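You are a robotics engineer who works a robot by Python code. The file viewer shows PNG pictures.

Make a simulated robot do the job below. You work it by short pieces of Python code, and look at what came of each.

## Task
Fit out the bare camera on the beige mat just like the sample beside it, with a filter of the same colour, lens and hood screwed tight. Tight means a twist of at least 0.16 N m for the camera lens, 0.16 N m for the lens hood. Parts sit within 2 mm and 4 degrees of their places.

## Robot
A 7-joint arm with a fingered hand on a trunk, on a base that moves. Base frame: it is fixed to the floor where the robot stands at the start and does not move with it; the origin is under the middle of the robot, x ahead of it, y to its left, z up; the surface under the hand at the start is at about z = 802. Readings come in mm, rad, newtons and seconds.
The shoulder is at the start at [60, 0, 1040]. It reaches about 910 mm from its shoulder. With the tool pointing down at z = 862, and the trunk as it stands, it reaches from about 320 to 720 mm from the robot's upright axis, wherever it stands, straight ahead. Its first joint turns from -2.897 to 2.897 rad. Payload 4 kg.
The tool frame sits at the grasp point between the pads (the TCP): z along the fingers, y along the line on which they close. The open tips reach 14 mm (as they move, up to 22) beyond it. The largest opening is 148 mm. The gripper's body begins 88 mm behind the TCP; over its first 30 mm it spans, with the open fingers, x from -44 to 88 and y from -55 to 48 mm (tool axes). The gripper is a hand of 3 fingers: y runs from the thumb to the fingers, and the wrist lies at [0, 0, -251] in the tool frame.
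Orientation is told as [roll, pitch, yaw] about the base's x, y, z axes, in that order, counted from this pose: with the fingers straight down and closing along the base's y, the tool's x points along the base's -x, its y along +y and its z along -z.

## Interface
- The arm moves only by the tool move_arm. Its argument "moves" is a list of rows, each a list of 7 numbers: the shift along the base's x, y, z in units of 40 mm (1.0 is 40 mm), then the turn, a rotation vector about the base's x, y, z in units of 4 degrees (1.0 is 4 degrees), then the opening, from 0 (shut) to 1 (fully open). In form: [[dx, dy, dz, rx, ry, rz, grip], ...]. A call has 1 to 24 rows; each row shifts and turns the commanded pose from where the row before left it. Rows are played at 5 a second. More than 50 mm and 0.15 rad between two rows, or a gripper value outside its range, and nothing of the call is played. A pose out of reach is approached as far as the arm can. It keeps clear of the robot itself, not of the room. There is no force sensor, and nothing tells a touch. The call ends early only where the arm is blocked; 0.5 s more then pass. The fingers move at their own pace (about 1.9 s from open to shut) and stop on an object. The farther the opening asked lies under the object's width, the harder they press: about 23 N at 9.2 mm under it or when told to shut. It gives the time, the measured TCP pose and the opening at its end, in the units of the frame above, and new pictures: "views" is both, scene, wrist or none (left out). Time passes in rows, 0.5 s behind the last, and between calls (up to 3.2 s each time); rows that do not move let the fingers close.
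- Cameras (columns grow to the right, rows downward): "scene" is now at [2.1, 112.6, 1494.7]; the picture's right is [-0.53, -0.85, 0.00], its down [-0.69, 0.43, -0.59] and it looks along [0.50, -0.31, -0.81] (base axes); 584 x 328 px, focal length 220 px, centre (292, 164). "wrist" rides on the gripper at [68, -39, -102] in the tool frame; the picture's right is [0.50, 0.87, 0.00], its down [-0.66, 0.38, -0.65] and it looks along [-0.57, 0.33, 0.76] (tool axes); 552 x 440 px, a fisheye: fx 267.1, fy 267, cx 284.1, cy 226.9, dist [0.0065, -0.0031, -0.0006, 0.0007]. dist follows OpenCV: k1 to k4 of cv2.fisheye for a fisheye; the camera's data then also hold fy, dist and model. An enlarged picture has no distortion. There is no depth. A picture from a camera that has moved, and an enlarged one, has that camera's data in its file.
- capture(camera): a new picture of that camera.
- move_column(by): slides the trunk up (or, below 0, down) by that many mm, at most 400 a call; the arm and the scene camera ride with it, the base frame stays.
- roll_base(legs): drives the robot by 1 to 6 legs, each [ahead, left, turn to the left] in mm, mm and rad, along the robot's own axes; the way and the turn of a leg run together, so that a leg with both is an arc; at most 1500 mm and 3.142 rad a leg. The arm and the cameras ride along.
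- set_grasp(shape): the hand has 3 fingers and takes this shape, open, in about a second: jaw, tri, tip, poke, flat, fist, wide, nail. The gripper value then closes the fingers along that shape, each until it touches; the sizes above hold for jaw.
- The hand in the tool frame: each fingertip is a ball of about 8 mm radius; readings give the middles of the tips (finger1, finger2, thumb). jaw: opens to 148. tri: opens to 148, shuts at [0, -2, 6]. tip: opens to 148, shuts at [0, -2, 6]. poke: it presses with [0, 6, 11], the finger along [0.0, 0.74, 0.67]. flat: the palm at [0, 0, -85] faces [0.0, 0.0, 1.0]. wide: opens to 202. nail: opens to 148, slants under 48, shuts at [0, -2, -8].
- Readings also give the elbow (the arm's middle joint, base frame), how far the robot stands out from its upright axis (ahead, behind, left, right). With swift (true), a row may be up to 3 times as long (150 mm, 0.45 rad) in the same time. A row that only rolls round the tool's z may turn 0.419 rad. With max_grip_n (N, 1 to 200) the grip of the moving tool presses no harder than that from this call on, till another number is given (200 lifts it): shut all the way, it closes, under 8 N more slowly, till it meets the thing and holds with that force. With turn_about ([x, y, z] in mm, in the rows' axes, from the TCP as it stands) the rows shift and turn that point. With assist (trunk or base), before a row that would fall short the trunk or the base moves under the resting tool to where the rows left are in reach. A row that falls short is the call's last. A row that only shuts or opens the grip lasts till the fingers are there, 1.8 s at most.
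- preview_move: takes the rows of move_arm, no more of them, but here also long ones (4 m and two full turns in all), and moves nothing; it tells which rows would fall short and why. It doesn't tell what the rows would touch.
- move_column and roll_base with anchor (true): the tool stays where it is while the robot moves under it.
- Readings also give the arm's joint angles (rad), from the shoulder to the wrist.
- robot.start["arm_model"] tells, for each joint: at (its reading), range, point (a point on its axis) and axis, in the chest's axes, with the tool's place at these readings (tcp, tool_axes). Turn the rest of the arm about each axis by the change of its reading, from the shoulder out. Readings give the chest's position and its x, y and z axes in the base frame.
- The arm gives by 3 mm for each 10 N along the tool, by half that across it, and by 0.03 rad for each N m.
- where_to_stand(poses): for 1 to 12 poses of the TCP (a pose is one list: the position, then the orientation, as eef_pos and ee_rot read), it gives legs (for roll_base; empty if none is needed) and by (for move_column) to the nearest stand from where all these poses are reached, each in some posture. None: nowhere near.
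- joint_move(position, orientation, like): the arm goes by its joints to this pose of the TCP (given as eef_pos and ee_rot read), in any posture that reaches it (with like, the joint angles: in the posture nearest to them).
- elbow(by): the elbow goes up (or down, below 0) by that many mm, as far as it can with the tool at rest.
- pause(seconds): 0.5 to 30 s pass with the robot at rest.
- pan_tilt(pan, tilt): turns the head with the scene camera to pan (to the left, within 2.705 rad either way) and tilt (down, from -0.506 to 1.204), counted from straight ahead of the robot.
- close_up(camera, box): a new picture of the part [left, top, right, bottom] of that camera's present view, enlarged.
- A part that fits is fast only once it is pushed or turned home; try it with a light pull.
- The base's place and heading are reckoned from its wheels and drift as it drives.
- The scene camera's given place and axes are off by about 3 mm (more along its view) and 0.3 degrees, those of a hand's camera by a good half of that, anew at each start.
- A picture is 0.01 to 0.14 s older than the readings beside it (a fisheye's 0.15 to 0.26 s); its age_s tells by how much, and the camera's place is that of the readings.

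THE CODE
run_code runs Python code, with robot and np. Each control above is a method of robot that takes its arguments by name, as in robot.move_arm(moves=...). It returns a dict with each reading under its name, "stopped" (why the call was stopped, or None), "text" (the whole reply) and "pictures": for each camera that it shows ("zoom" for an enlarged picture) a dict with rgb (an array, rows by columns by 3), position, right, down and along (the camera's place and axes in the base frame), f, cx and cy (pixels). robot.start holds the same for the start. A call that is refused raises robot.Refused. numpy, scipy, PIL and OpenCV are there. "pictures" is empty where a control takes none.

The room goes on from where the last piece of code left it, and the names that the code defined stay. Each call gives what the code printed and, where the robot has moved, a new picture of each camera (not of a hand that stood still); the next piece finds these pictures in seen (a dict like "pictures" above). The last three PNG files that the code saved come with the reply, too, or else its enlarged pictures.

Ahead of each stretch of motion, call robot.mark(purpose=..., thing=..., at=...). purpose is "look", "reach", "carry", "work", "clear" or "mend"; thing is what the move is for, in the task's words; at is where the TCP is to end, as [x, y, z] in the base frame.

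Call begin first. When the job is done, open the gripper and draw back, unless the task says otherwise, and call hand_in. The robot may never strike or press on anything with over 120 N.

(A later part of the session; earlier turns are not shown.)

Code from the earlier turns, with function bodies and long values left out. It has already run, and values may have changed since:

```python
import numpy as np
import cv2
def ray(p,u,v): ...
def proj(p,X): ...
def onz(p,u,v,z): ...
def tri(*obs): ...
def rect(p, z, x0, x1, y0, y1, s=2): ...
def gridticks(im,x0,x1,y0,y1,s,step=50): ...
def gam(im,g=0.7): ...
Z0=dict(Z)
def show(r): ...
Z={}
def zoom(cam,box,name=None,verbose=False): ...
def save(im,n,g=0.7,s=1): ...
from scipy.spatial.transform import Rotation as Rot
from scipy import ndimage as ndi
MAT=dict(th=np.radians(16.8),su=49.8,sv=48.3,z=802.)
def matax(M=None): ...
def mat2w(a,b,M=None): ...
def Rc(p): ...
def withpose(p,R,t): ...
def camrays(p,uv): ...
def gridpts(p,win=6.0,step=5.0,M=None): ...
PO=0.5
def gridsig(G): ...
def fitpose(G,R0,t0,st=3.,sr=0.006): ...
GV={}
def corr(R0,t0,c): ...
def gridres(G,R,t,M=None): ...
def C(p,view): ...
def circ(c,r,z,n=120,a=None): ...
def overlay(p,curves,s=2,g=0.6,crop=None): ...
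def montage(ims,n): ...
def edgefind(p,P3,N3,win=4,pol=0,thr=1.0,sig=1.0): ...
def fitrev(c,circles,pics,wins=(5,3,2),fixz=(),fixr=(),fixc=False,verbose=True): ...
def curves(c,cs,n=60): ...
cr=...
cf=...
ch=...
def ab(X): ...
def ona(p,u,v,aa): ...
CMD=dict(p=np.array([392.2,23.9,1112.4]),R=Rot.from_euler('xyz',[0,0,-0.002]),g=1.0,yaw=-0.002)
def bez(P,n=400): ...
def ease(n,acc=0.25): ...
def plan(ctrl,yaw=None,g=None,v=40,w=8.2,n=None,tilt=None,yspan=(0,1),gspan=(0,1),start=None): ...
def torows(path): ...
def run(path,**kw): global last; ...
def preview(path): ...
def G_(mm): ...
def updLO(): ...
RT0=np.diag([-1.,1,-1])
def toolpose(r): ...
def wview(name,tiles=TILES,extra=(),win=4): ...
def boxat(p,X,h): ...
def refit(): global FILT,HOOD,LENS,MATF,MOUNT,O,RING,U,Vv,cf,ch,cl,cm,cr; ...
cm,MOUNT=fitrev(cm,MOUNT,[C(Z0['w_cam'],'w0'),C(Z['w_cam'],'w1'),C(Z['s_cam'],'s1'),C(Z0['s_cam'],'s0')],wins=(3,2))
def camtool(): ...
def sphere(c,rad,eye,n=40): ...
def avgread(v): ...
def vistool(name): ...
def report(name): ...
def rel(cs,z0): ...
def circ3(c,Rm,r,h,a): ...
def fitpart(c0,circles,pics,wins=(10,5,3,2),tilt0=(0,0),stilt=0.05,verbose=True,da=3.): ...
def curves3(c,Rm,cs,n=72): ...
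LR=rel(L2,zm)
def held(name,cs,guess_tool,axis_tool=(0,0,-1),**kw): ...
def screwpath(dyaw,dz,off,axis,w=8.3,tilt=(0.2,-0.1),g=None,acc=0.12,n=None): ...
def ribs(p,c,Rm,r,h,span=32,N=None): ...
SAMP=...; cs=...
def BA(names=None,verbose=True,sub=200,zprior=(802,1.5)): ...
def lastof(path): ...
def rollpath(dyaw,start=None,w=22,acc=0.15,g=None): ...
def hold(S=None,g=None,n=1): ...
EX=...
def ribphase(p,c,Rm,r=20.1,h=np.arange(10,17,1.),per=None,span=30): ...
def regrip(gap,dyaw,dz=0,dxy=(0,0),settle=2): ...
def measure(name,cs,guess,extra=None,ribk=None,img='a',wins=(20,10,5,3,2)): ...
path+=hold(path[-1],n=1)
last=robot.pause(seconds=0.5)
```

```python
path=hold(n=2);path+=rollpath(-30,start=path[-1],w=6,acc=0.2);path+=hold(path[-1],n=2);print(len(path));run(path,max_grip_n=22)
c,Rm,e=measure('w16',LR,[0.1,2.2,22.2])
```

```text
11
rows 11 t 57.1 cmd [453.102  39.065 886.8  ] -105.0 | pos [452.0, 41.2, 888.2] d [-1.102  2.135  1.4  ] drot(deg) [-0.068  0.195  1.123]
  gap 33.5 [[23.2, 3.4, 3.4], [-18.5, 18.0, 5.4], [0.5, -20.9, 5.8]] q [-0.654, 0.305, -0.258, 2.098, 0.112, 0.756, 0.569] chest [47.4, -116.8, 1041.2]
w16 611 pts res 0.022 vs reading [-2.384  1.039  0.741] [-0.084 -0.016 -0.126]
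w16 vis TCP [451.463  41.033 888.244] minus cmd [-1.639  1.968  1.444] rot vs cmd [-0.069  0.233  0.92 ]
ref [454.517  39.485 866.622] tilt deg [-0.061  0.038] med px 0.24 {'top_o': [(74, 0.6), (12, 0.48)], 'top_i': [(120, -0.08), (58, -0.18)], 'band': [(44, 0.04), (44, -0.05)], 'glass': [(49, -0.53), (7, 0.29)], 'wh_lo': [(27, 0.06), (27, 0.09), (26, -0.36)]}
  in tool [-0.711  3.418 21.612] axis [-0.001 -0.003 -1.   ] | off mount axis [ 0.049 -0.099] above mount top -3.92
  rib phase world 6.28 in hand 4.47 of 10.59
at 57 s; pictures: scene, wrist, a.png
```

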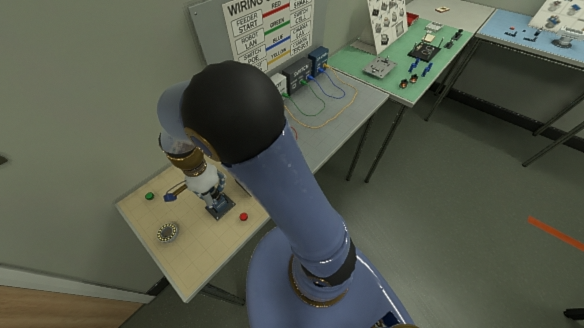

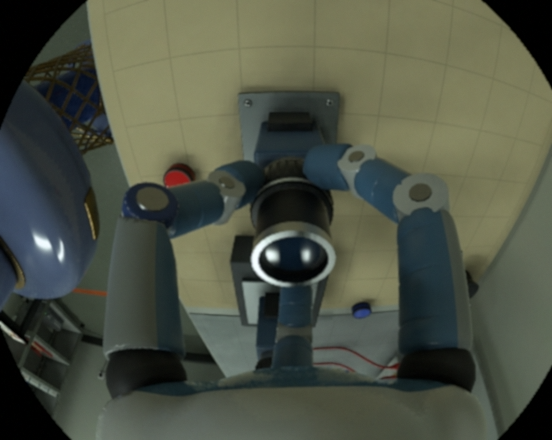

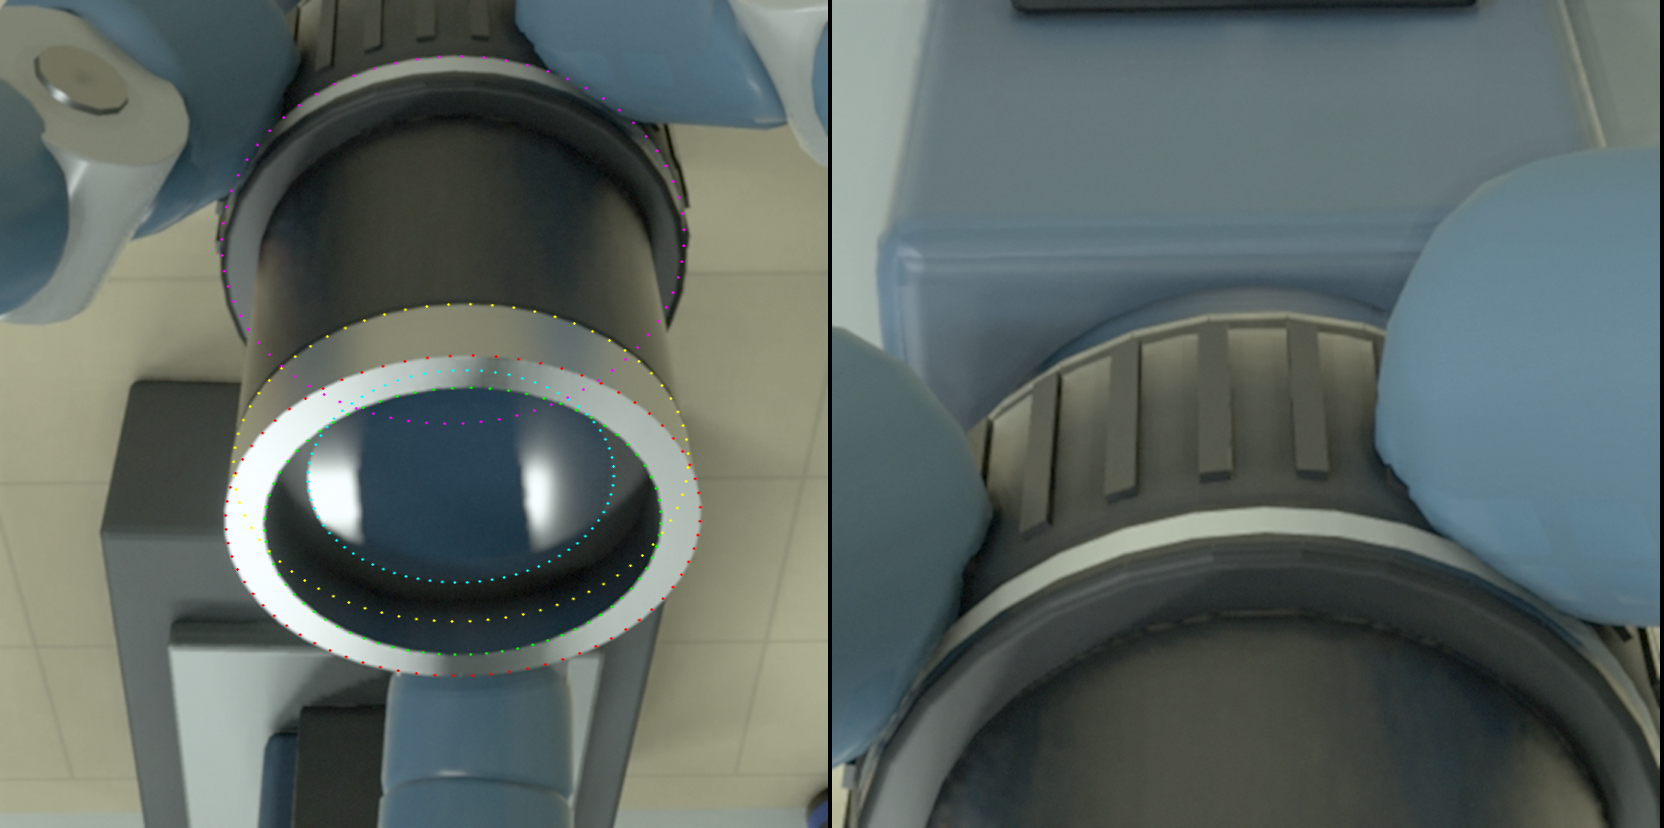

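```python
LENSPOS=c.copy()
BA(names=['w0','s0','w1','s1','w3','w6','w9','w11','w12','w13','w15','w16'],verbose=True)
rP=[C(Z0['w_ring'],'w0'),C(Z['w_ring'],'w1')]
e=[C(p,'w15') for p in GV['w15']['tiles']]
zm=MAT['z']
cr,RING=fitrev(cr,dict(pcb_o=[27.6,zm+17.2,'all'],pcb_i=[18.45,zm+17.2,'all']),rP+[e[2]],wins=(4,2,2))
def leds(p,c,z,r=23,span=180):
    a0=np.arctan2(p['position'][1]-c[1],p['position'][0]-c[0]);a=a0+np.radians(np.arange(-span,span,0.5));uv=proj(p,circ(c,r,z,a=a))
    g=p['rgb'].astype(np.float32)[...,0];pr=ndi.map_coordinates(g,[uv[:,1]-PO,uv[:,0]-PO],order=1);pr-=pr.mean();w=np.hanning(len(a)) if span<180 else 1
    Ns=np.arange(12,20);N=Ns[np.argmax([abs((pr*w*np.exp(1j*N*a)).sum()) for N in Ns])]
    return int(N),round(np.degrees(np.angle((pr*w*np.exp(1j*N*a)).sum()))/N%(360/N),2)
print([leds(p,cr,zm+18) for p in rP])
sP=[C(Z0['w_sample2'],'w0'),C(Z['s_sample'],'s1')]
cs,SAMP=fitrev(cs,SAMP,sP,wins=(8,5,3,2))
print('sample',[leds(p,cs,SAMP['ringtop'][1]+0.8,span=70) for p in sP],'mat angle',np.degrees(MAT['th']))
for n in ('w3','w9','w11','w12','w13'): report(n)
print(cm,MOUNT,cr,cf,ch)
c,Rm,e=held('w16',LR,[-0.7,3.4,21.6],wins=(5,3,2));LENSPOS=c.copy()
```

```text
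w0 noise [ 0.002 -0.168 -0.163] [0.073 0.004 0.003] play 0.2
s0 noise [-0.033  0.157  0.03 ] [0.019 0.005 0.01 ] play 0.0
w1 noise [ 0.527 -0.353 -0.342] [ 0.118  0.07  -0.005] play 0.23
s1 noise [ 0.117 -0.076  0.033] [ 0.016 -0.004 -0.019] play -0.0
w3 noise [ 0.877  0.126 -0.011] [ 0.046 -0.086 -0.016] play 0.06
w6 noise [ 0.106 -0.072 -0.032] [-0.035 -0.08  -0.   ] play 0.01
w9 noise [-0.104  0.375  0.581] [ 0.054 -0.045 -0.002] play 0.08
w11 noise [-0.069 -0.071 -0.239] [-0.037  0.021  0.005] play 0.1
w12 noise [-0.409 -0.025 -0.016] [0.012 0.005 0.006] play 0.05
w13 noise [-0.095  0.    -0.215] [-0.068  0.026  0.003] play 0.03
w15 noise [ 0.01  -0.22  -0.456] [ 0.008 -0.023 -0.001] play 0.07
w16 noise [-0.922  0.321  0.851] [-0.048  0.024 -0.015] play 0.03
{'x': 343.6667, 'y': -218.5408, 'z': 801.9415, 'th': 0.2925, 'su': 49.4844, 'sv': 47.7518} [0.677 0.597 1.112 0.002 0.091 0.088]
w [-1.673  1.089  1.291] [0.137 0.084 0.192] sd [0.216 0.739 0.871]
s [-2.075 -1.096 -1.748] [-0.23  -0.22   0.295] base [-0.579 -0.195  0.   ]
centre [451.31  212.819] {'pcb_o': [27.58, 819.08], 'pcb_i': [18.48, 819.08]} med px 0.09 n 546
[(16, np.float64(0.67)), (16, np.float64(0.68))]
centre [ 488.982 -111.627] {'top_o': [24.86, 976.91], 'hole': [11.07, 965.93], 'ringtop': [27.57, 946.21], 'ringbot': [28.78, 928.65]} med px 0.14 n 376
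sample [(16, np.float64(14.56)), (16, np.float64(14.8))] mat angle 16.760286533851783
w3 vis TCP [618.527 138.509 823.27 ] minus cmd [ 2.227  0.609 -0.53 ] rot vs cmd [-0.195 -0.04   0.397]
w9 vis TCP [454.909  39.916 889.076] minus cmd [1.507 0.55  0.576] rot vs cmd [-0.063  0.142 -0.058]
w11 vis TCP [454.705  39.826 889.15 ] minus cmd [1.603 0.761 1.85 ] rot vs cmd [-0.169 -0.073  0.107]
w12 vis TCP [454.717  39.686 888.641] minus cmd [1.615 0.621 1.341] rot vs cmd [-0.231 -0.07   0.122]
w13 vis TCP [454.744  39.356 888.655] minus cmd [1.642 0.291 1.855] rot vs cmd [-0.065 -0.155 -0.023]
[454.787  39.587] {'top_o': [np.float64(16.97), np.float64(870.71), 'far'], 'top_i': [np.float64(12.73), np.float64(870.74), 'all']} [451.31  212.819] [375.496 -11.888] [726.387 -68.15 ]
ref [454.841  39.461 866.785] tilt deg [-0.062  0.035] med px 0.24 {'top_o': [(74, 0.6), (12, 0.48)], 'top_i': [(120, -0.08), (58, -0.18)], 'band': [(44, 0.04), (44, -0.05)], 'glass': [(49, -0.53), (7, 0.29)], 'wh_lo': [(27, 0.06), (27, 0.09), (26, -0.36)]}
  in tool [-0.69   3.189 21.903] axis [-0.001 -0.004 -1.   ] | off mount axis [ 0.054 -0.126] above mount top -3.96
at 57 s; pictures: none, as the robot has not moved
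```

```python
OFF=np.array([1.6,0.5,-0.3])
p0=CMD['p'];tg=np.r_[cr,MAT['z']+16.5]-OFF
A=hold(g=G_(76))
B=plan([p0+[0,0,75],p0+[0,0,105],p0+[0,40,115],tg+[0,-10,135],tg+[0,0,70],tg+[0,0,45],tg],yaw=-75,v=32,start=A[-1],yspan=(0.2,0.8))
print(np.array([q[0] for q in B]))
pv=robot.preview_move(moves=torows(A+B))['text'];print(pv)
```

```text
[[453.102  39.066 891.315]
 [453.102  39.135 904.86 ]
 [453.095  40.112 927.409]
 [452.996  48.607 957.536]
 [452.564  75.296 972.178]
 [451.971 106.434 967.996]
 [451.373 135.428 955.57 ]
 [450.809 161.63  937.977]
 [450.313 184.169 915.897]
 [449.936 201.269 889.418]
 [449.743 210.447 859.293]
 [449.711 212.201 836.802]
 [449.71  212.317 823.257]
 [449.71  212.319 818.742]]
every row is in reach
fingertips at the last pose, as now bent (base frame): [[448.0, 236.0, 816.0], [473.0, 199.0, 815.0], [430.0, 207.0, 815.0]]
at 57 s; pictures: scene, wrist
```

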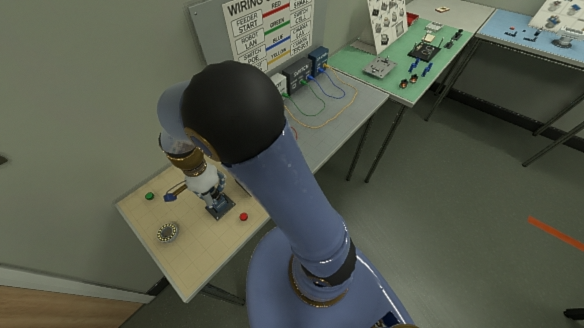

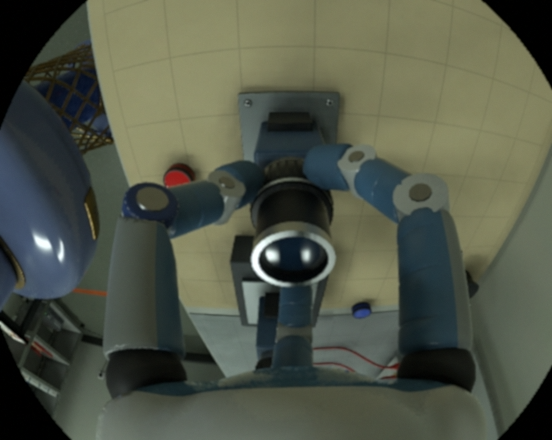

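```python
robot.mark(purpose='clear',thing='camera lens',at=[454.7,39.6,887])
run(A)
c,Rm,e=measure('w17',LR,[0,0,20],img=None);LENSPOS=c.copy()
robot.mark(purpose='reach',thing='ring light',at=[451.3,212.8,818.4])
run(B+hold(B[-1],g=0,n=4),max_grip_n=12)
EXR=[[195,120,375,300]]
ex=wview('w18',extra=EXR);report('w18')
RR=dict(pcb_o=[27.58,17.15,(0,180)],pcb_i=[18.47,17.15,'all'])
c,Rm,e=held('w18',RR,[0,0,17],wins=(16,8,4,2));print(leds(e[0],c,c[2]+18))
montage([overlay(e[0],curves3(c,Rm,RR),s=2)],'a')
```

```text
rows 1 t 59.1 cmd [453.102  39.065 886.8  ] -105.0 | pos [453.0, 39.9, 887.0] d [-0.102  0.835  0.2  ] drot(deg) [0.085 0.096 0.034]
  gap 75.6 [[40.1, 24.1, 6.0], [-38.9, 22.4, 6.1], [0.3, -45.7, 5.4]] q [-0.653, 0.307, -0.262, 2.098, 0.119, 0.75, 0.576] chest [47.7, -117.1, 1041.2]
w17 681 pts res 0.02 vs reading [-0.017 -0.266  2.056] [-0.046  0.025  0.052]
w17 vis TCP [453.734  39.833 889.325] minus cmd [0.632 0.768 2.525] rot vs cmd [0.144 0.109 0.153]
ref [454.848  39.51  866.801] tilt deg [-0.06   0.015] med px 0.22 {'top_o': [(74, 0.63), (18, 0.52)], 'top_i': [(120, -0.12), (64, -0.2)], 'band': [(44, 0.04), (44, -0.01)], 'glass': [(43, -0.58), (13, 0.37)], 'wh_lo': [(30, 0.07), (30, 0.16), (30, -0.34)]}
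  in tool [-0.071  1.216 22.521] axis [ 0.003 -0.002 -1.   ] | off mount axis [ 0.06  -0.078] above mount top -3.94
  rib phase world 5.75 in hand 4.71 of 10.59
rows 18 t 64.1 cmd [449.71  212.319 818.742] -75.0 | pos [451.0, 211.3, 820.1] d [ 1.29  -1.019  1.358] drot(deg) [-0.225  0.177 -0.115]
  gap 52.3 [[28.6, 16.7, 6.7], [-29.5, 16.3, 5.9], [0.1, -34.1, 5.5]] q [-0.836, 0.651, -0.098, 1.759, 0.087, 0.74, 0.433] chest [47.7, -117.0, 1040.8]
w18 256 pts res 0.014 vs reading [-1.355  0.33  -0.308] [-0.033 -0.122  0.16 ]
w18 vis TCP [451.664 211.63  819.971] minus cmd [ 1.955 -0.689  1.23 ] rot vs cmd [-0.134  0.155  0.013]
ref [451.724 211.168 802.07 ] tilt deg [ 0.379 -0.043] med px 0.16 {'pcb_o': [(120, 0.1)], 'pcb_i': [(120, -0.21)]}
  in tool [-0.434 -0.005 17.902] axis [-0.008 -0.006 -1.   ] | off mount axis [ -3.063 171.581] above mount top -68.67
(16, np.float64(22.34))
at 64 s; pictures: scene, wrist, a.png
```

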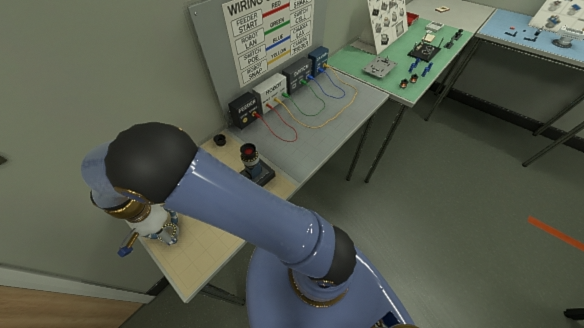

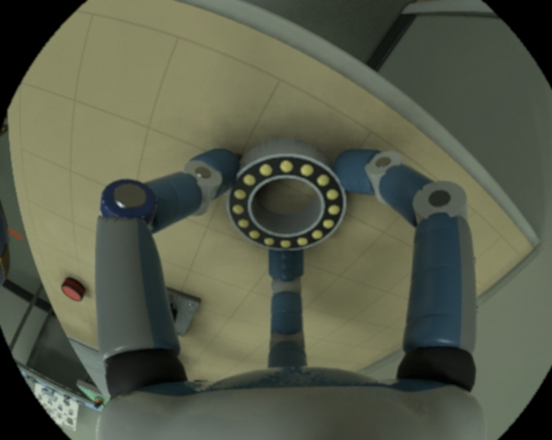

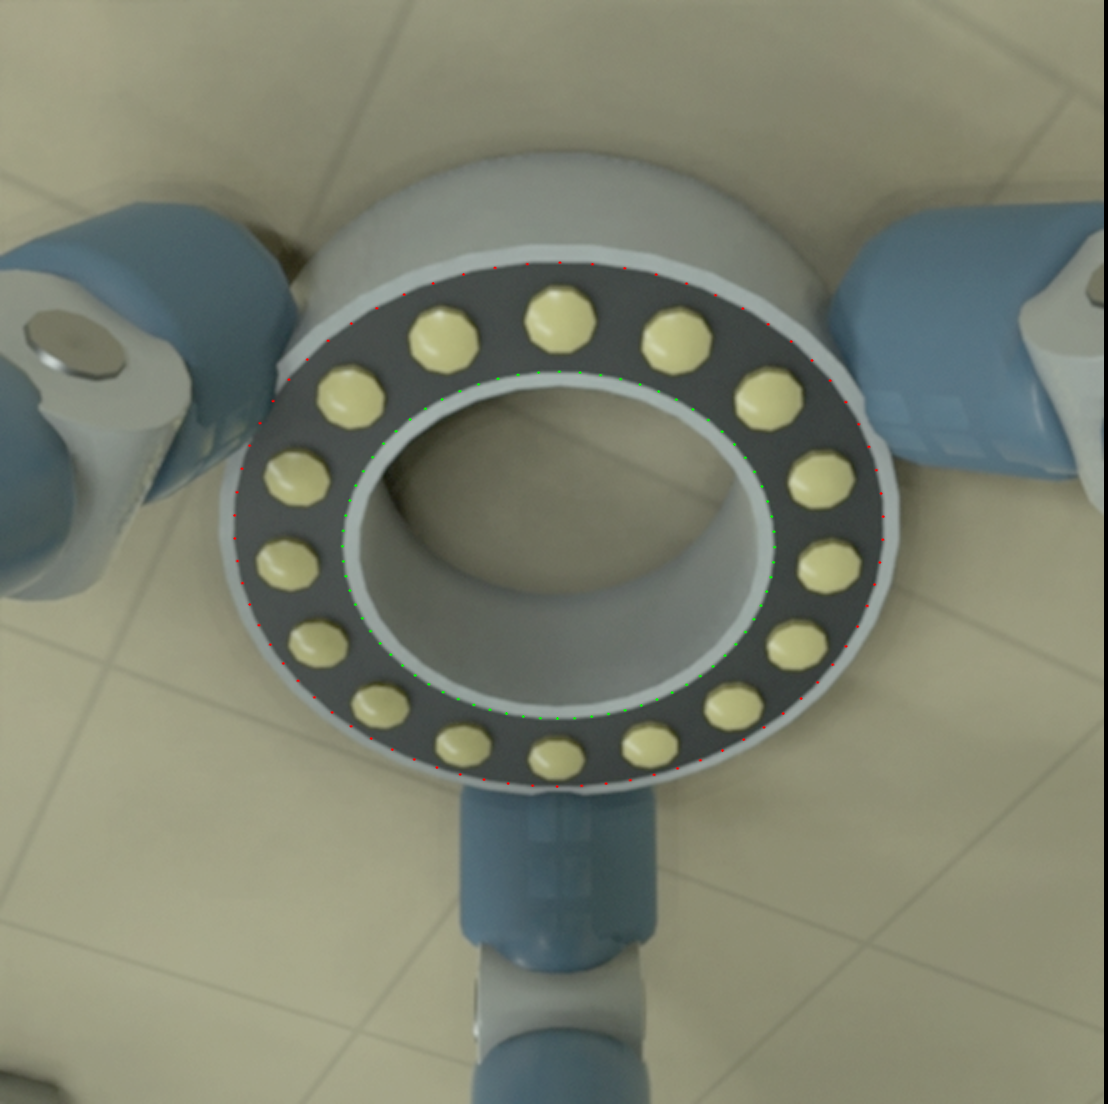

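```python
LTOP=LENSPOS[2]+53.73;ca=LENSPOS[:2].copy();print(LTOP)
p0=CMD['p'];tg=np.r_[ca-OFF[:2],LTOP+17.9+9]
A=plan([p0+[0,0,2]],n=1)
B=plan([p0+[0,0,70],p0+[0,0,140],tg+[0,70,40],tg+[0,0,35],tg],yaw=-58,v=32,start=A[-1],yspan=(0.1,0.8))
print(np.array([q[0] for q in B]))
path=A+B+hold(B[-1],n=1)
pv=robot.preview_move(moves=torows(path))['text'];print(pv)
robot.mark(purpose='carry',thing='ring light',at=[float(ca[0]),float(ca[1]),908.5])
run(path)
ex=wview('w19',extra=EXR);report('w19')
c,Rm,e=held('w19',RR,[-0.4,0,18.5],wins=(24,12,6,3,2));print(leds(e[0],c,c[2]+18),'ring bottom above lens top',c[2]-LTOP,'off lens',c[:2]-ca)
montage([overlay(e[0],curves3(c,Rm,RR)+[circ(ca,16.5,LTOP),circ(ca,13.8,LTOP)],s=2)],'a')
```

```text
920.531346433511
[[449.71  212.315 825.977]
 [449.717 212.093 841.681]
 [449.788 209.91  867.751]
 [450.036 201.857 898.035]
 [450.493 186.01  925.021]
 [451.099 163.107 946.364]
 [451.754 135.563 961.306]
 [452.376 105.439 969.982]
 [452.899  74.166 971.736]
 [453.19   49.226 964.611]
 [453.247  39.683 952.607]
 [453.248  39.01  947.431]]
every row is in reach
fingertips at the last pose, as now bent (base frame): [[454.0, 72.0, 942.0], [484.0, 23.0, 942.0], [425.0, 21.0, 942.0]]
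rows 14 t 67.2 cmd [453.248  39.01  947.431] -58.0 | pos [455.6, 39.7, 948.6] d [2.352 0.69  1.169] drot(deg) [0.018 0.079 0.017]
  gap 52.1 [[28.6, 16.7, 6.7], [-29.5, 16.3, 5.9], [0.1, -34.1, 5.5]] q [-0.545, 0.194, -0.136, 2.021, 0.033, 0.929, -0.166] chest [47.7, -117.1, 1040.8]
w19 850 pts res 0.035 vs reading [-0.729 -1.107  1.874] [-0.011 -0.075  0.032]
w19 vis TCP [454.93   39.369 949.094] minus cmd [1.682 0.36  1.663] rot vs cmd [0.079 0.024 0.107]
ref [455.193  39.043 931.23 ] tilt deg [ 0.698 -0.073] med px 0.14 {'pcb_o': [(119, 0.06)], 'pcb_i': [(120, -0.17)]}
  in tool [-0.441  0.042 17.863] axis [-0.008 -0.007 -1.   ] | off mount axis [ 0.405 -0.544] above mount top 60.49
(16, np.float64(16.89)) ring bottom above lens top 10.698960179098776 off lens [ 0.345 -0.467]
at 67 s; pictures: scene, wrist, a.png
```

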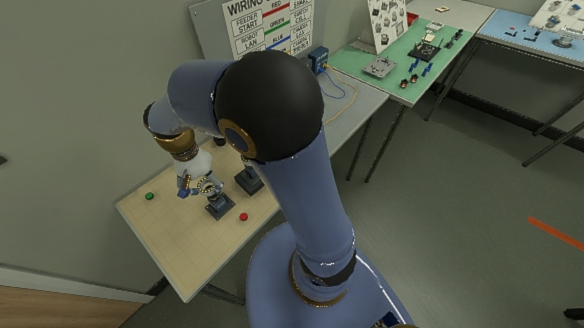

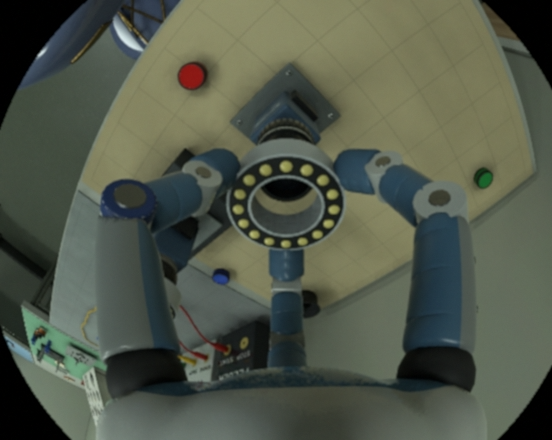

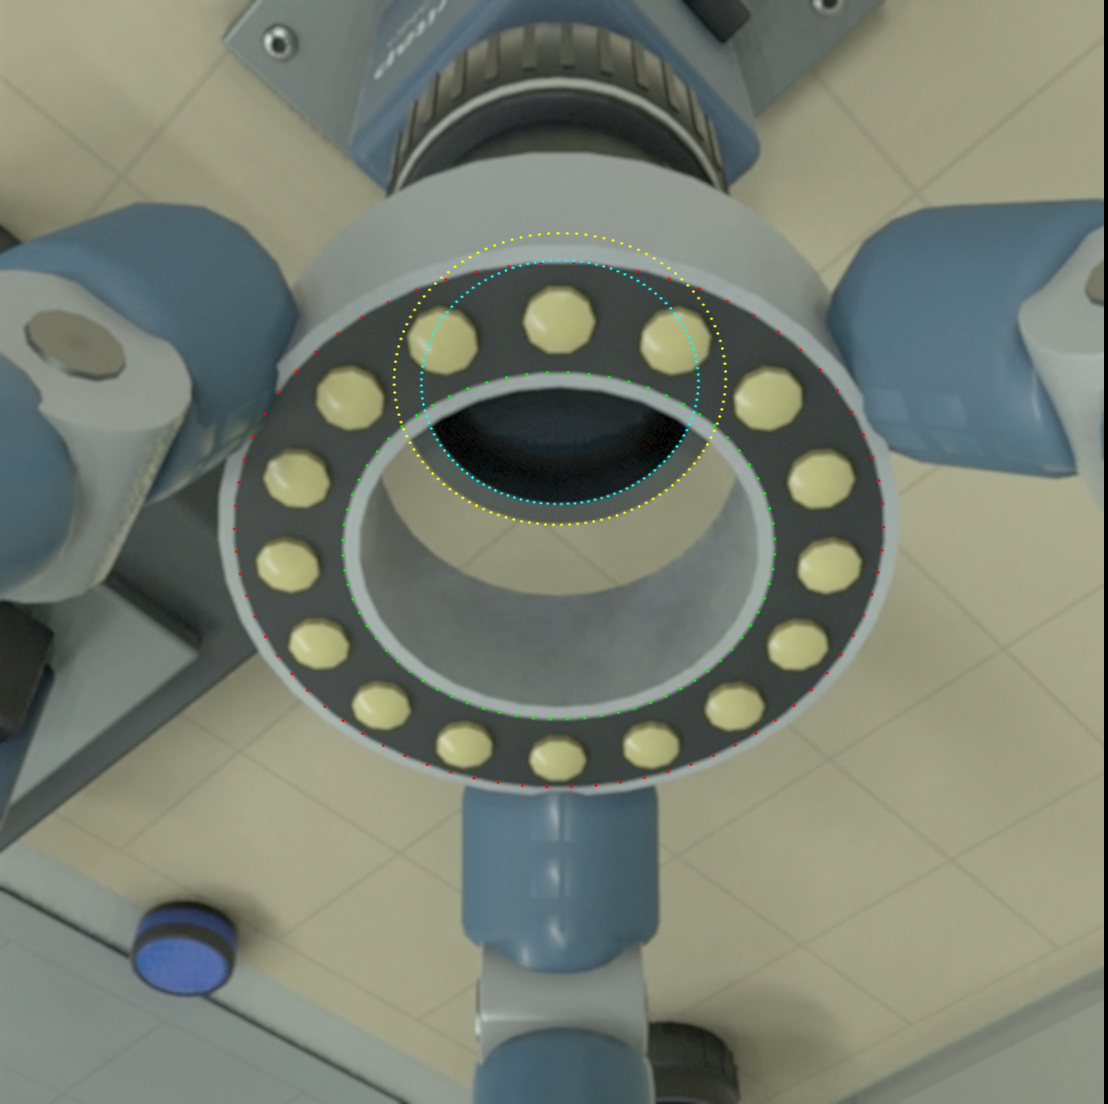

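```python
p0=CMD['p'];d=np.array([-0.35,0.55,0])
path=plan([p0+d+[0,0,-2],p0+d+[0,0,-5],p0+d+[0,0,-15]],tilt=(-0.4,0),v=4)
print(len(path));run(path)
ex=wview('w20',extra=EXR);report('w20')
c,Rm,e=held('w20',RR,[-0.4,0,17.9],wins=(24,12,6,3,2));print(leds(e[0],c,c[2]+18),'ring bottom above lens top',c[2]-LTOP,'off lens',c[:2]-ca)
montage([overlay(e[0],curves3(c,Rm,RR)+[circ(ca,16.5,LTOP),circ(ca,13.8,LTOP)],s=2)],'a')
```

```text
5
rows 5 t 68.7 cmd [452.898  39.56  932.431] -58.0 | pos [454.9, 39.3, 933.0] d [ 2.002 -0.26   0.569] drot(deg) [-0.086  0.237  0.015]
  gap 52.1 [[28.9, 15.9, 6.2], [-29.5, 16.3, 5.9], [0.1, -34.1, 5.5]] q [-0.545, 0.222, -0.133, 2.039, 0.031, 0.892, -0.162] chest [47.7, -117.1, 1040.8]
w20 807 pts res 0.034 vs reading [-0.679 -0.403 -0.448] [ 0.409 -0.367  0.104]
w20 vis TCP [454.762  39.667 933.248] minus cmd [1.864 0.108 0.817] rot vs cmd [0.403 0.011 0.05 ]
ref [454.862  39.366 915.373] tilt deg [ 0.581 -0.098] med px 0.15 {'pcb_o': [(119, 0.06)], 'pcb_i': [(120, -0.17)]}
  in tool [-0.311 -0.072 17.875] axis [-0.008 -0.007 -1.   ] | off mount axis [ 0.075 -0.221] above mount top 44.63
(16, np.float64(17.17)) ring bottom above lens top -5.15840471868114 off lens [ 0.015 -0.144]
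at 69 s; pictures: scene, wrist, a.png
```

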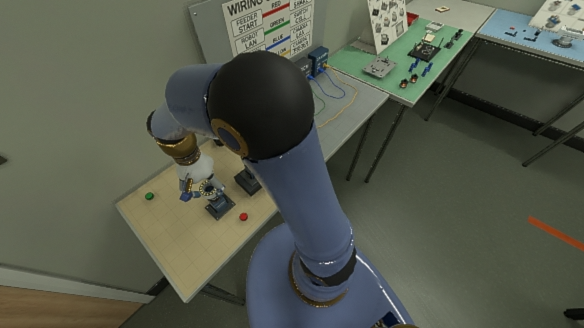

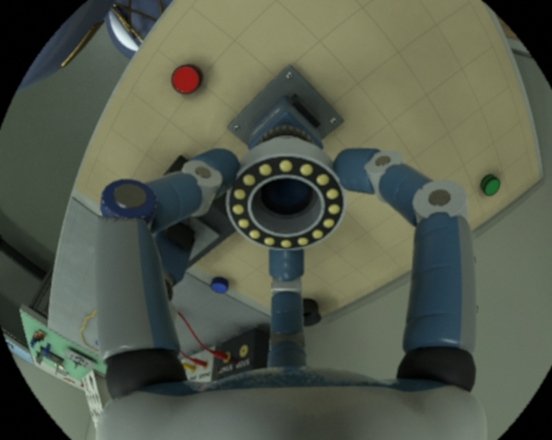

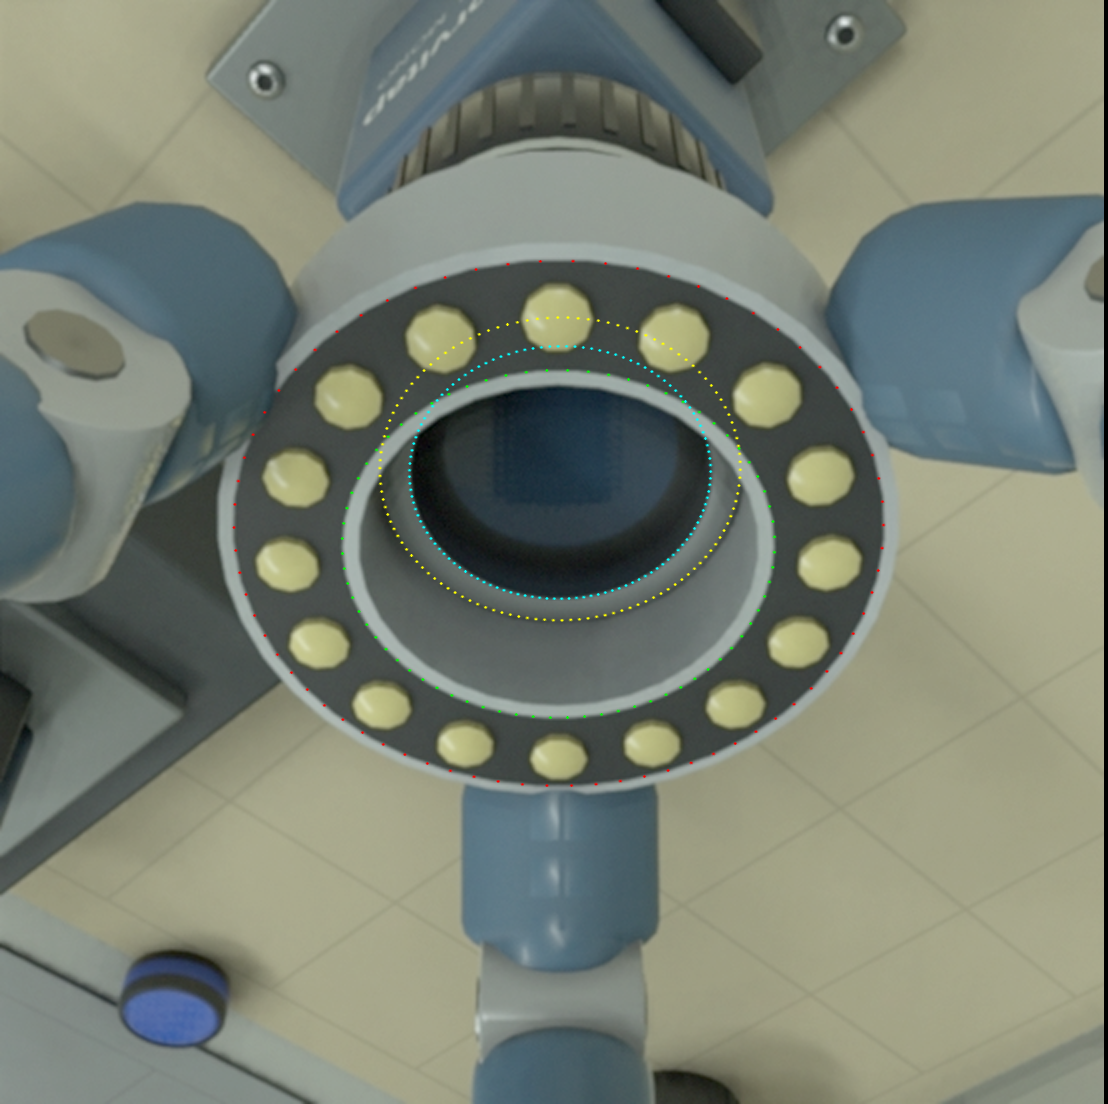

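```python
p0=CMD['p']
robot.mark(purpose='work',thing='ring light',at=[float(ca[0]),float(ca[1]),908.5])
path=plan([p0+[0,0.05,-22]],v=6);path+=plan([p0+[0,0.05,-26.8]],n=3,start=path[-1]);path+=hold(path[-1],n=1)
print(len(path));run(path)
ex=wview('w21',extra=EXR);report('w21')
c,Rm,e=held('w21',RR,[-0.3,0,17.7],wins=(24,12,6,3,2));print(leds(e[0],c,c[2]+18),'ring bottom above lens base',c[2]-LENSPOS[2],'off lens',c[:2]-ca)
montage([overlay(e[0],curves3(c,Rm,RR)+[circ(ca,16.5,LTOP),circ(ca,13.8,LTOP)],s=2)],'a')
```

```text
9
rows 9 t 70.6 cmd [452.898  39.61  905.631] -58.0 | pos [453.7, 39.8, 910.4] d [0.802 0.19  4.769] drot(deg) [-0.025  0.14   0.015]
  gap 52.2 [[28.2, 17.7, 5.9], [-30.2, 16.7, 5.2], [0.1, -34.1, 5.5]] q [-0.539, 0.262, -0.127, 2.066, 0.038, 0.82, -0.168] chest [47.3, -117.3, 1040.9]
w21 738 pts res 0.031 vs reading [-0.161 -0.782  0.242] [ 0.024 -0.011  0.113]
w21 vis TCP [454.499  39.864 910.033] minus cmd [1.601 0.255 4.401] rot vs cmd [-0.001  0.224  0.045]
ref [454.546  39.297 892.875] tilt deg [-0.045 -0.027] med px 0.23 {'pcb_o': [(120, 0.1)], 'pcb_i': [(91, -0.25)]}
  in tool [-0.439 -0.14  17.161] axis [-0.003 -0.007 -1.   ] | off mount axis [-0.241 -0.29 ] above mount top 22.13
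(16, np.float64(17.09)) ring bottom above lens base 26.073327259249368 off lens [-0.302 -0.212]
at 71 s; pictures: scene, wrist, a.png
```

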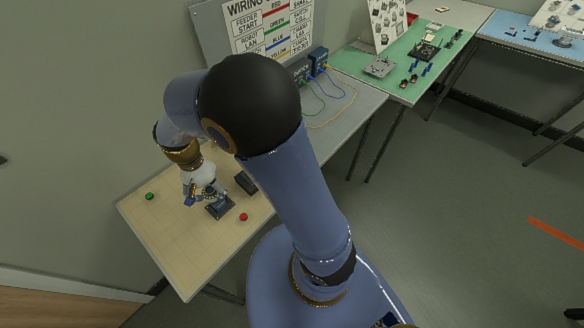

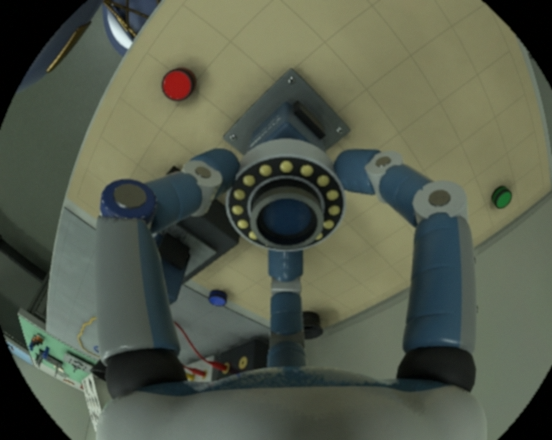

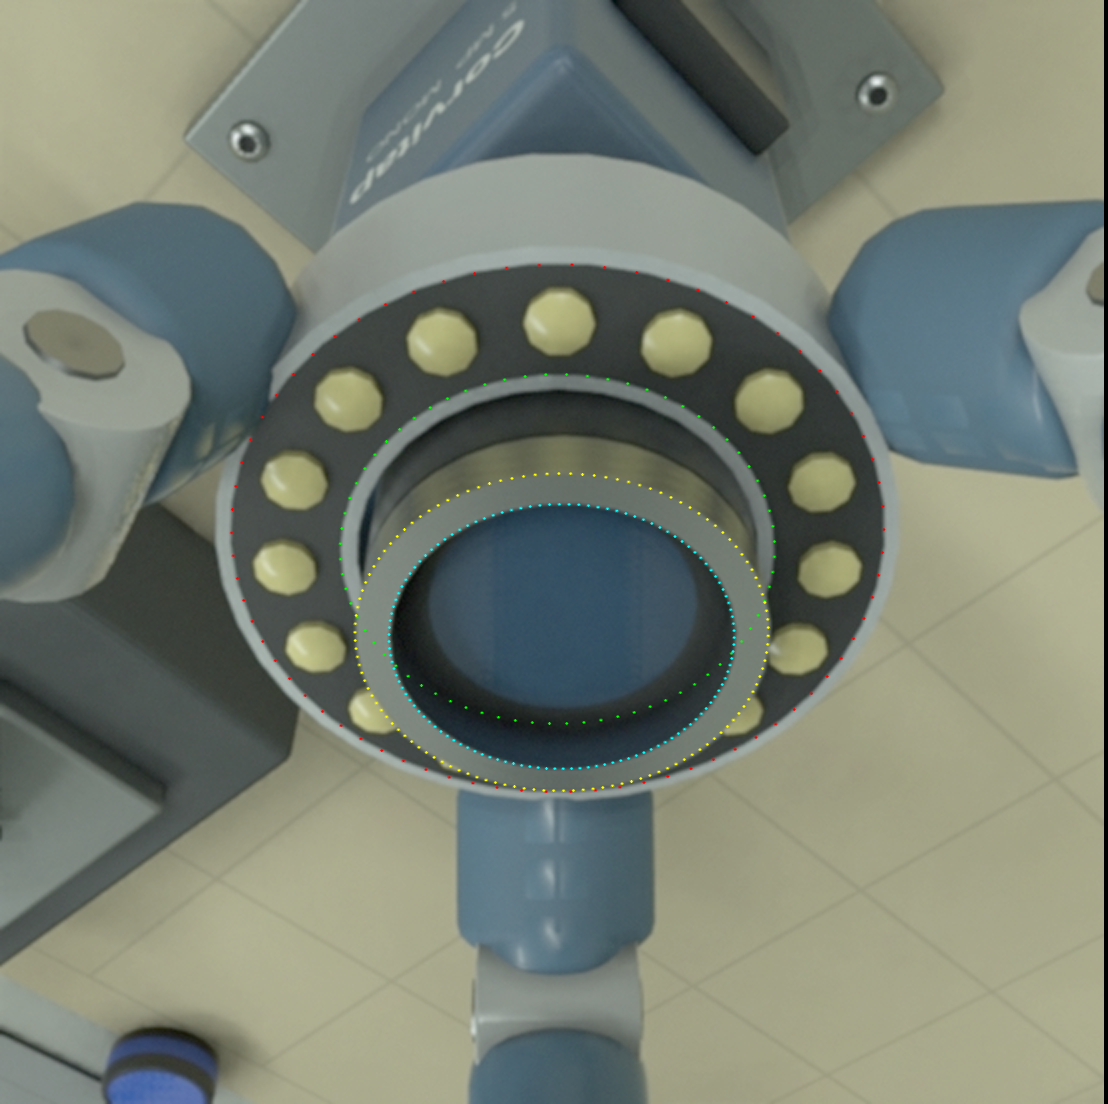

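```python
zm=MAT['z']
e2=C(GV['w2']['extra'][0],'w2');e3=C(GV['w3']['extra'][0],'w3');e9=C(GV['w12']['extra'][2],'w12')
def profile(p,c,r,z0,z1,span=6):
    a0=np.arctan2(p['position'][1]-c[1],p['position'][0]-c[0]);a=a0+np.radians(np.linspace(-span,span,15));zs=np.arange(z0,z1,0.1);g=gam(p['rgb'],0.6).astype(np.float32).mean(2)
    return zs,np.array([ndi.map_coordinates(g,(proj(p,circ(c,r,z,a=a))-PO).T[::-1],order=1).mean() for z in zs])
def unroll(p,c,r,z0,z1,span=50,s=14,marks=2):
    a0=np.arctan2(p['position'][1]-c[1],p['position'][0]-c[0]);a=a0+np.radians(np.linspace(-span,span,int(2*np.radians(span)*r*s*0.7)));zs=np.arange(z1,z0,-1/s)
    uv=np.stack([proj(p,circ(c,r,z,a=a)) for z in zs]).astype(np.float32)-PO
    im=cv2.remap(gam(p['rgb'],0.55),uv[...,0],uv[...,1],cv2.INTER_CUBIC)
    for z in np.arange(np.ceil(z0/marks)*marks,z1,marks):
        y=int(round((z1-z)*s));cv2.line(im,(0,y),(30,y),(255,255,0),1);cv2.line(im,(im.shape[1]//2-6,y),(im.shape[1]//2+6,y),(255,0,0),1);cv2.putText(im,'%d'%z,(32,y+4),0,0.4,(255,255,0),1)
    return im
c12,_,_=held('w12',LR,[-0.19,0.14,21.5],wins=(8,4,2))
print('w12 base',c12[2])
montage([unroll(e9,c12,19.5,c12[2]-4,c12[2]+36),unroll(e9,c12,16.42,c12[2]-4,c12[2]+36)],'a')
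montage([unroll(sP[0],cs,19.5,895,940),unroll(sP[1],cs,19.5,895,940),unroll(sP[0],cs,17,895,940),unroll(sP[1],cs,17,895,940)],'b')
print(SAMP)
```

```text
ref [454.752  39.776 866.859] tilt deg [0.002 0.05 ] med px 0.22 {'top_o': [(74, 0.36), (17, 0.32)], 'top_i': [(120, 0.01), (64, -0.11)], 'band': [(44, 0.04), (44, -0.01)], 'glass': [(50, -0.48), (16, -0.64)], 'wh_lo': [(30, 0.07), (30, 0.14), (30, -0.43)]}
  in tool [-0.156 -0.083 21.782] axis [ 0.005 -0.    -1.   ] | off mount axis [-0.035  0.188] above mount top -3.88
w12 base 866.859101658028
{'top_o': [np.float64(24.86), np.float64(976.91), 'far'], 'hole': [np.float64(11.07), np.float64(965.93), 'all'], 'ringtop': [np.float64(27.57), np.float64(946.21), (0, 70)], 'ringbot': [np.float64(28.78), np.float64(928.65), (0, 60)]}
at 71 s; pictures: a.png, b.png
```

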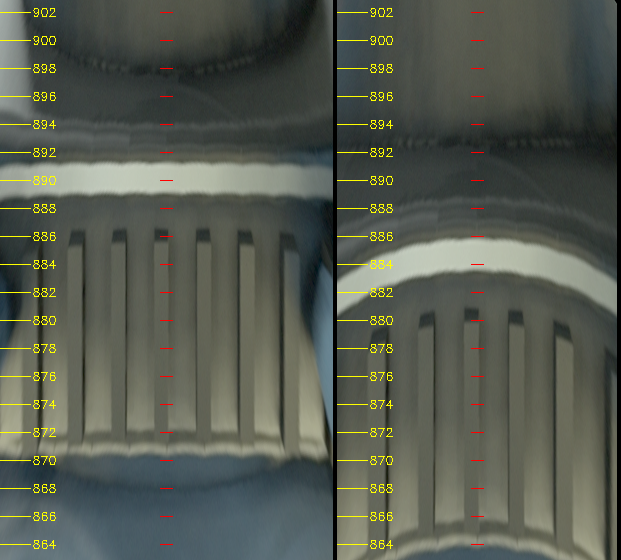

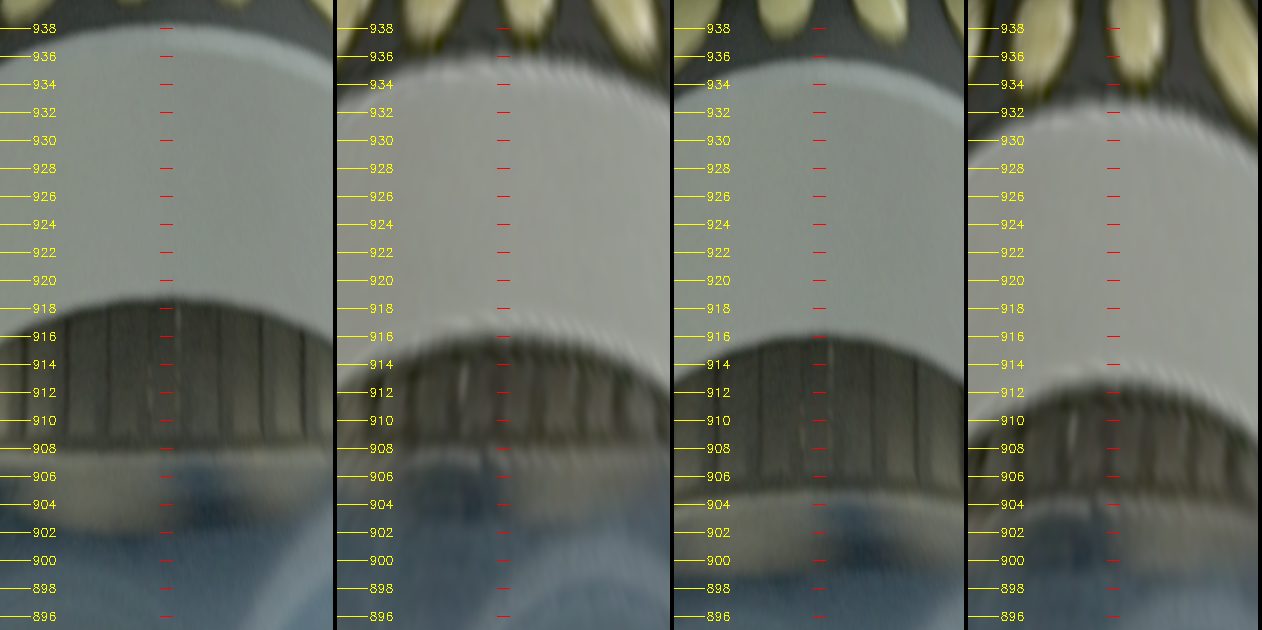

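```python
p0=CMD['p']
path=plan([p0+[0,0,6.6]],n=3);path+=hold(path[-1],n=1)
run(path)
ex=wview('w22',extra=EXR);report('w22')
c,Rm,e=held('w22',RR,[-0.3,0,18],wins=(24,12,6,3,2));print(leds(e[0],c,c[2]+18),'ring bottom above lens base',c[2]-LENSPOS[2],'off lens',c[:2]-ca)
montage([overlay(e[0],curves3(c,Rm,RR)+[circ(ca,16.5,LTOP),circ(ca,13.8,LTOP)],s=2)],'a')
```

```text
rows 4 t 71.5 cmd [452.898  39.61  912.231] -58.0 | pos [454.3, 41.2, 912.4] d [1.402 1.59  0.169] drot(deg) [-0.025  0.14   0.015]
  gap 51.9 [[29.1, 17.2, 6.9], [-30.2, 16.7, 5.2], [0.1, -34.1, 5.5]] q [-0.541, 0.255, -0.127, 2.063, 0.037, 0.833, -0.166] chest [47.6, -117.1, 1040.7]
w22 740 pts res 0.03 vs reading [-1.291  0.576 -2.443] [-0.038  0.07   0.02 ]
w22 vis TCP [454.465  39.881 911.322] minus cmd [ 1.567  0.271 -0.909] rot vs cmd [-0.015  0.336  0.03 ]
ref [454.451  39.411 893.43 ] tilt deg [-0.674 -0.122] med px 0.2 {'pcb_o': [(120, 0.08)], 'pcb_i': [(92, -0.28)]}
  in tool [-0.337 -0.104 17.895] axis [ 0.008 -0.004 -1.   ] | off mount axis [-0.337 -0.176] above mount top 22.69
(16, np.float64(17.59)) ring bottom above lens base 26.62842109654912 off lens [-0.397 -0.099]
at 72 s; pictures: scene, wrist, a.png
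```

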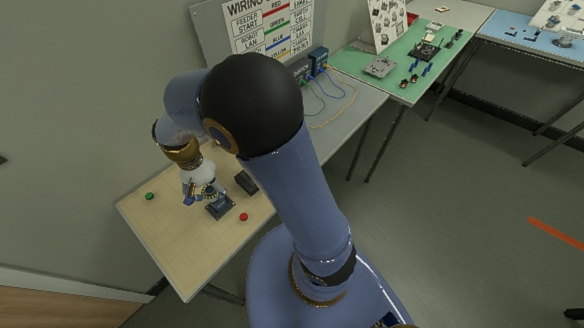

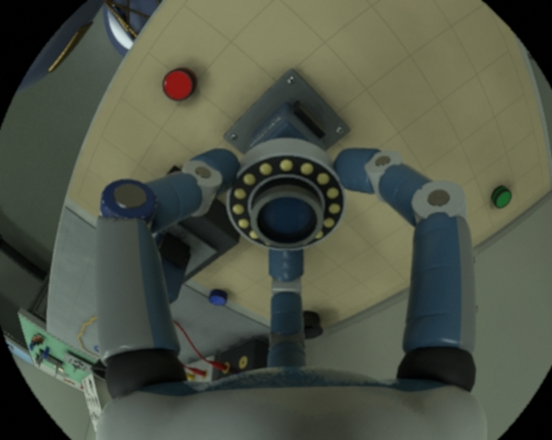

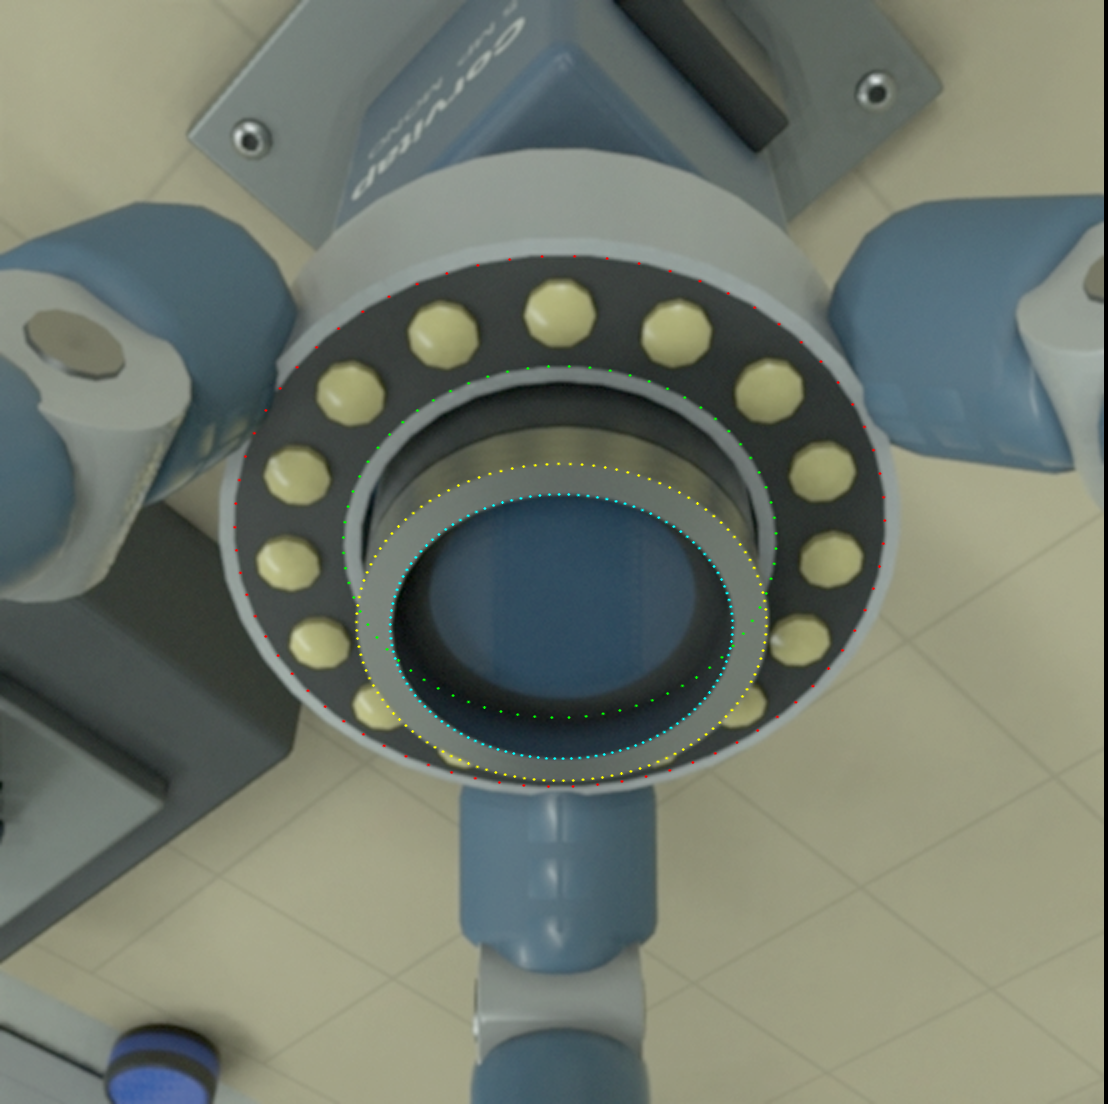

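```python
p0=CMD['p']
path=plan([p0+[0.3,0.1,-8.7]],n=4);path+=hold(path[-1],n=1)
run(path,max_grip_n=18)
ex=wview('w23',extra=EXR);report('w23')
c,Rm,e=held('w23',RR,[-0.3,0,17],wins=(24,12,6,3,2));print(leds(e[0],c,c[2]+18),'ring bottom above lens base',c[2]-LENSPOS[2],'off lens',c[:2]-ca)
LT=dict(top_o=LR['top_o'],top_i=LR['top_i'],band=LR['band'])
c2,_=fitpart(LENSPOS,LT,e,wins=(4,2),stilt=0.001)
montage([overlay(e[0],curves3(c,Rm,RR)+[circ(ca,16.5,LTOP),circ(ca,13.8,LTOP)],s=2)],'a')
```

```text
rows 5 t 72.6 cmd [453.198  39.71  903.531] -58.0 | pos [453.3, 40.6, 909.2] d [0.102 0.89  5.669] drot(deg) [0.2   0.213 0.016]
  gap 52.1 [[28.4, 16.1, 6.6], [-30.2, 16.7, 5.2], [0.1, -34.1, 5.5]] q [-0.538, 0.264, -0.126, 2.068, 0.04, 0.817, -0.169] chest [46.6, -116.2, 1040.4]
w23 736 pts res 0.031 vs reading [-0.375 -0.04  -0.279] [-0.101 -0.078  0.067]
w23 vis TCP [454.349  39.821 909.77 ] minus cmd [1.151 0.111 6.239] rot vs cmd [0.117 0.191 0.048]
ref [454.449  39.356 892.857] tilt deg [-0.06  -0.081] med px 0.23 {'pcb_o': [(118, 0.09)], 'pcb_i': [(94, -0.27)]}
  in tool [-0.406 -0.07  16.915] axis [-0.001 -0.006 -1.   ] | off mount axis [-0.338 -0.231] above mount top 22.12
(16, np.float64(17.75)) ring bottom above lens base 26.055230218402812 off lens [-0.399 -0.153]
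ref [454.88   39.625 866.837] tilt deg [-0.008 -0.006] med px 0.2 {'top_o': [(65, 0.42)], 'top_i': [(120, -0.17)], 'band': [(43, -0.01)]}
at 73 s; pictures: scene, wrist, a.png
```

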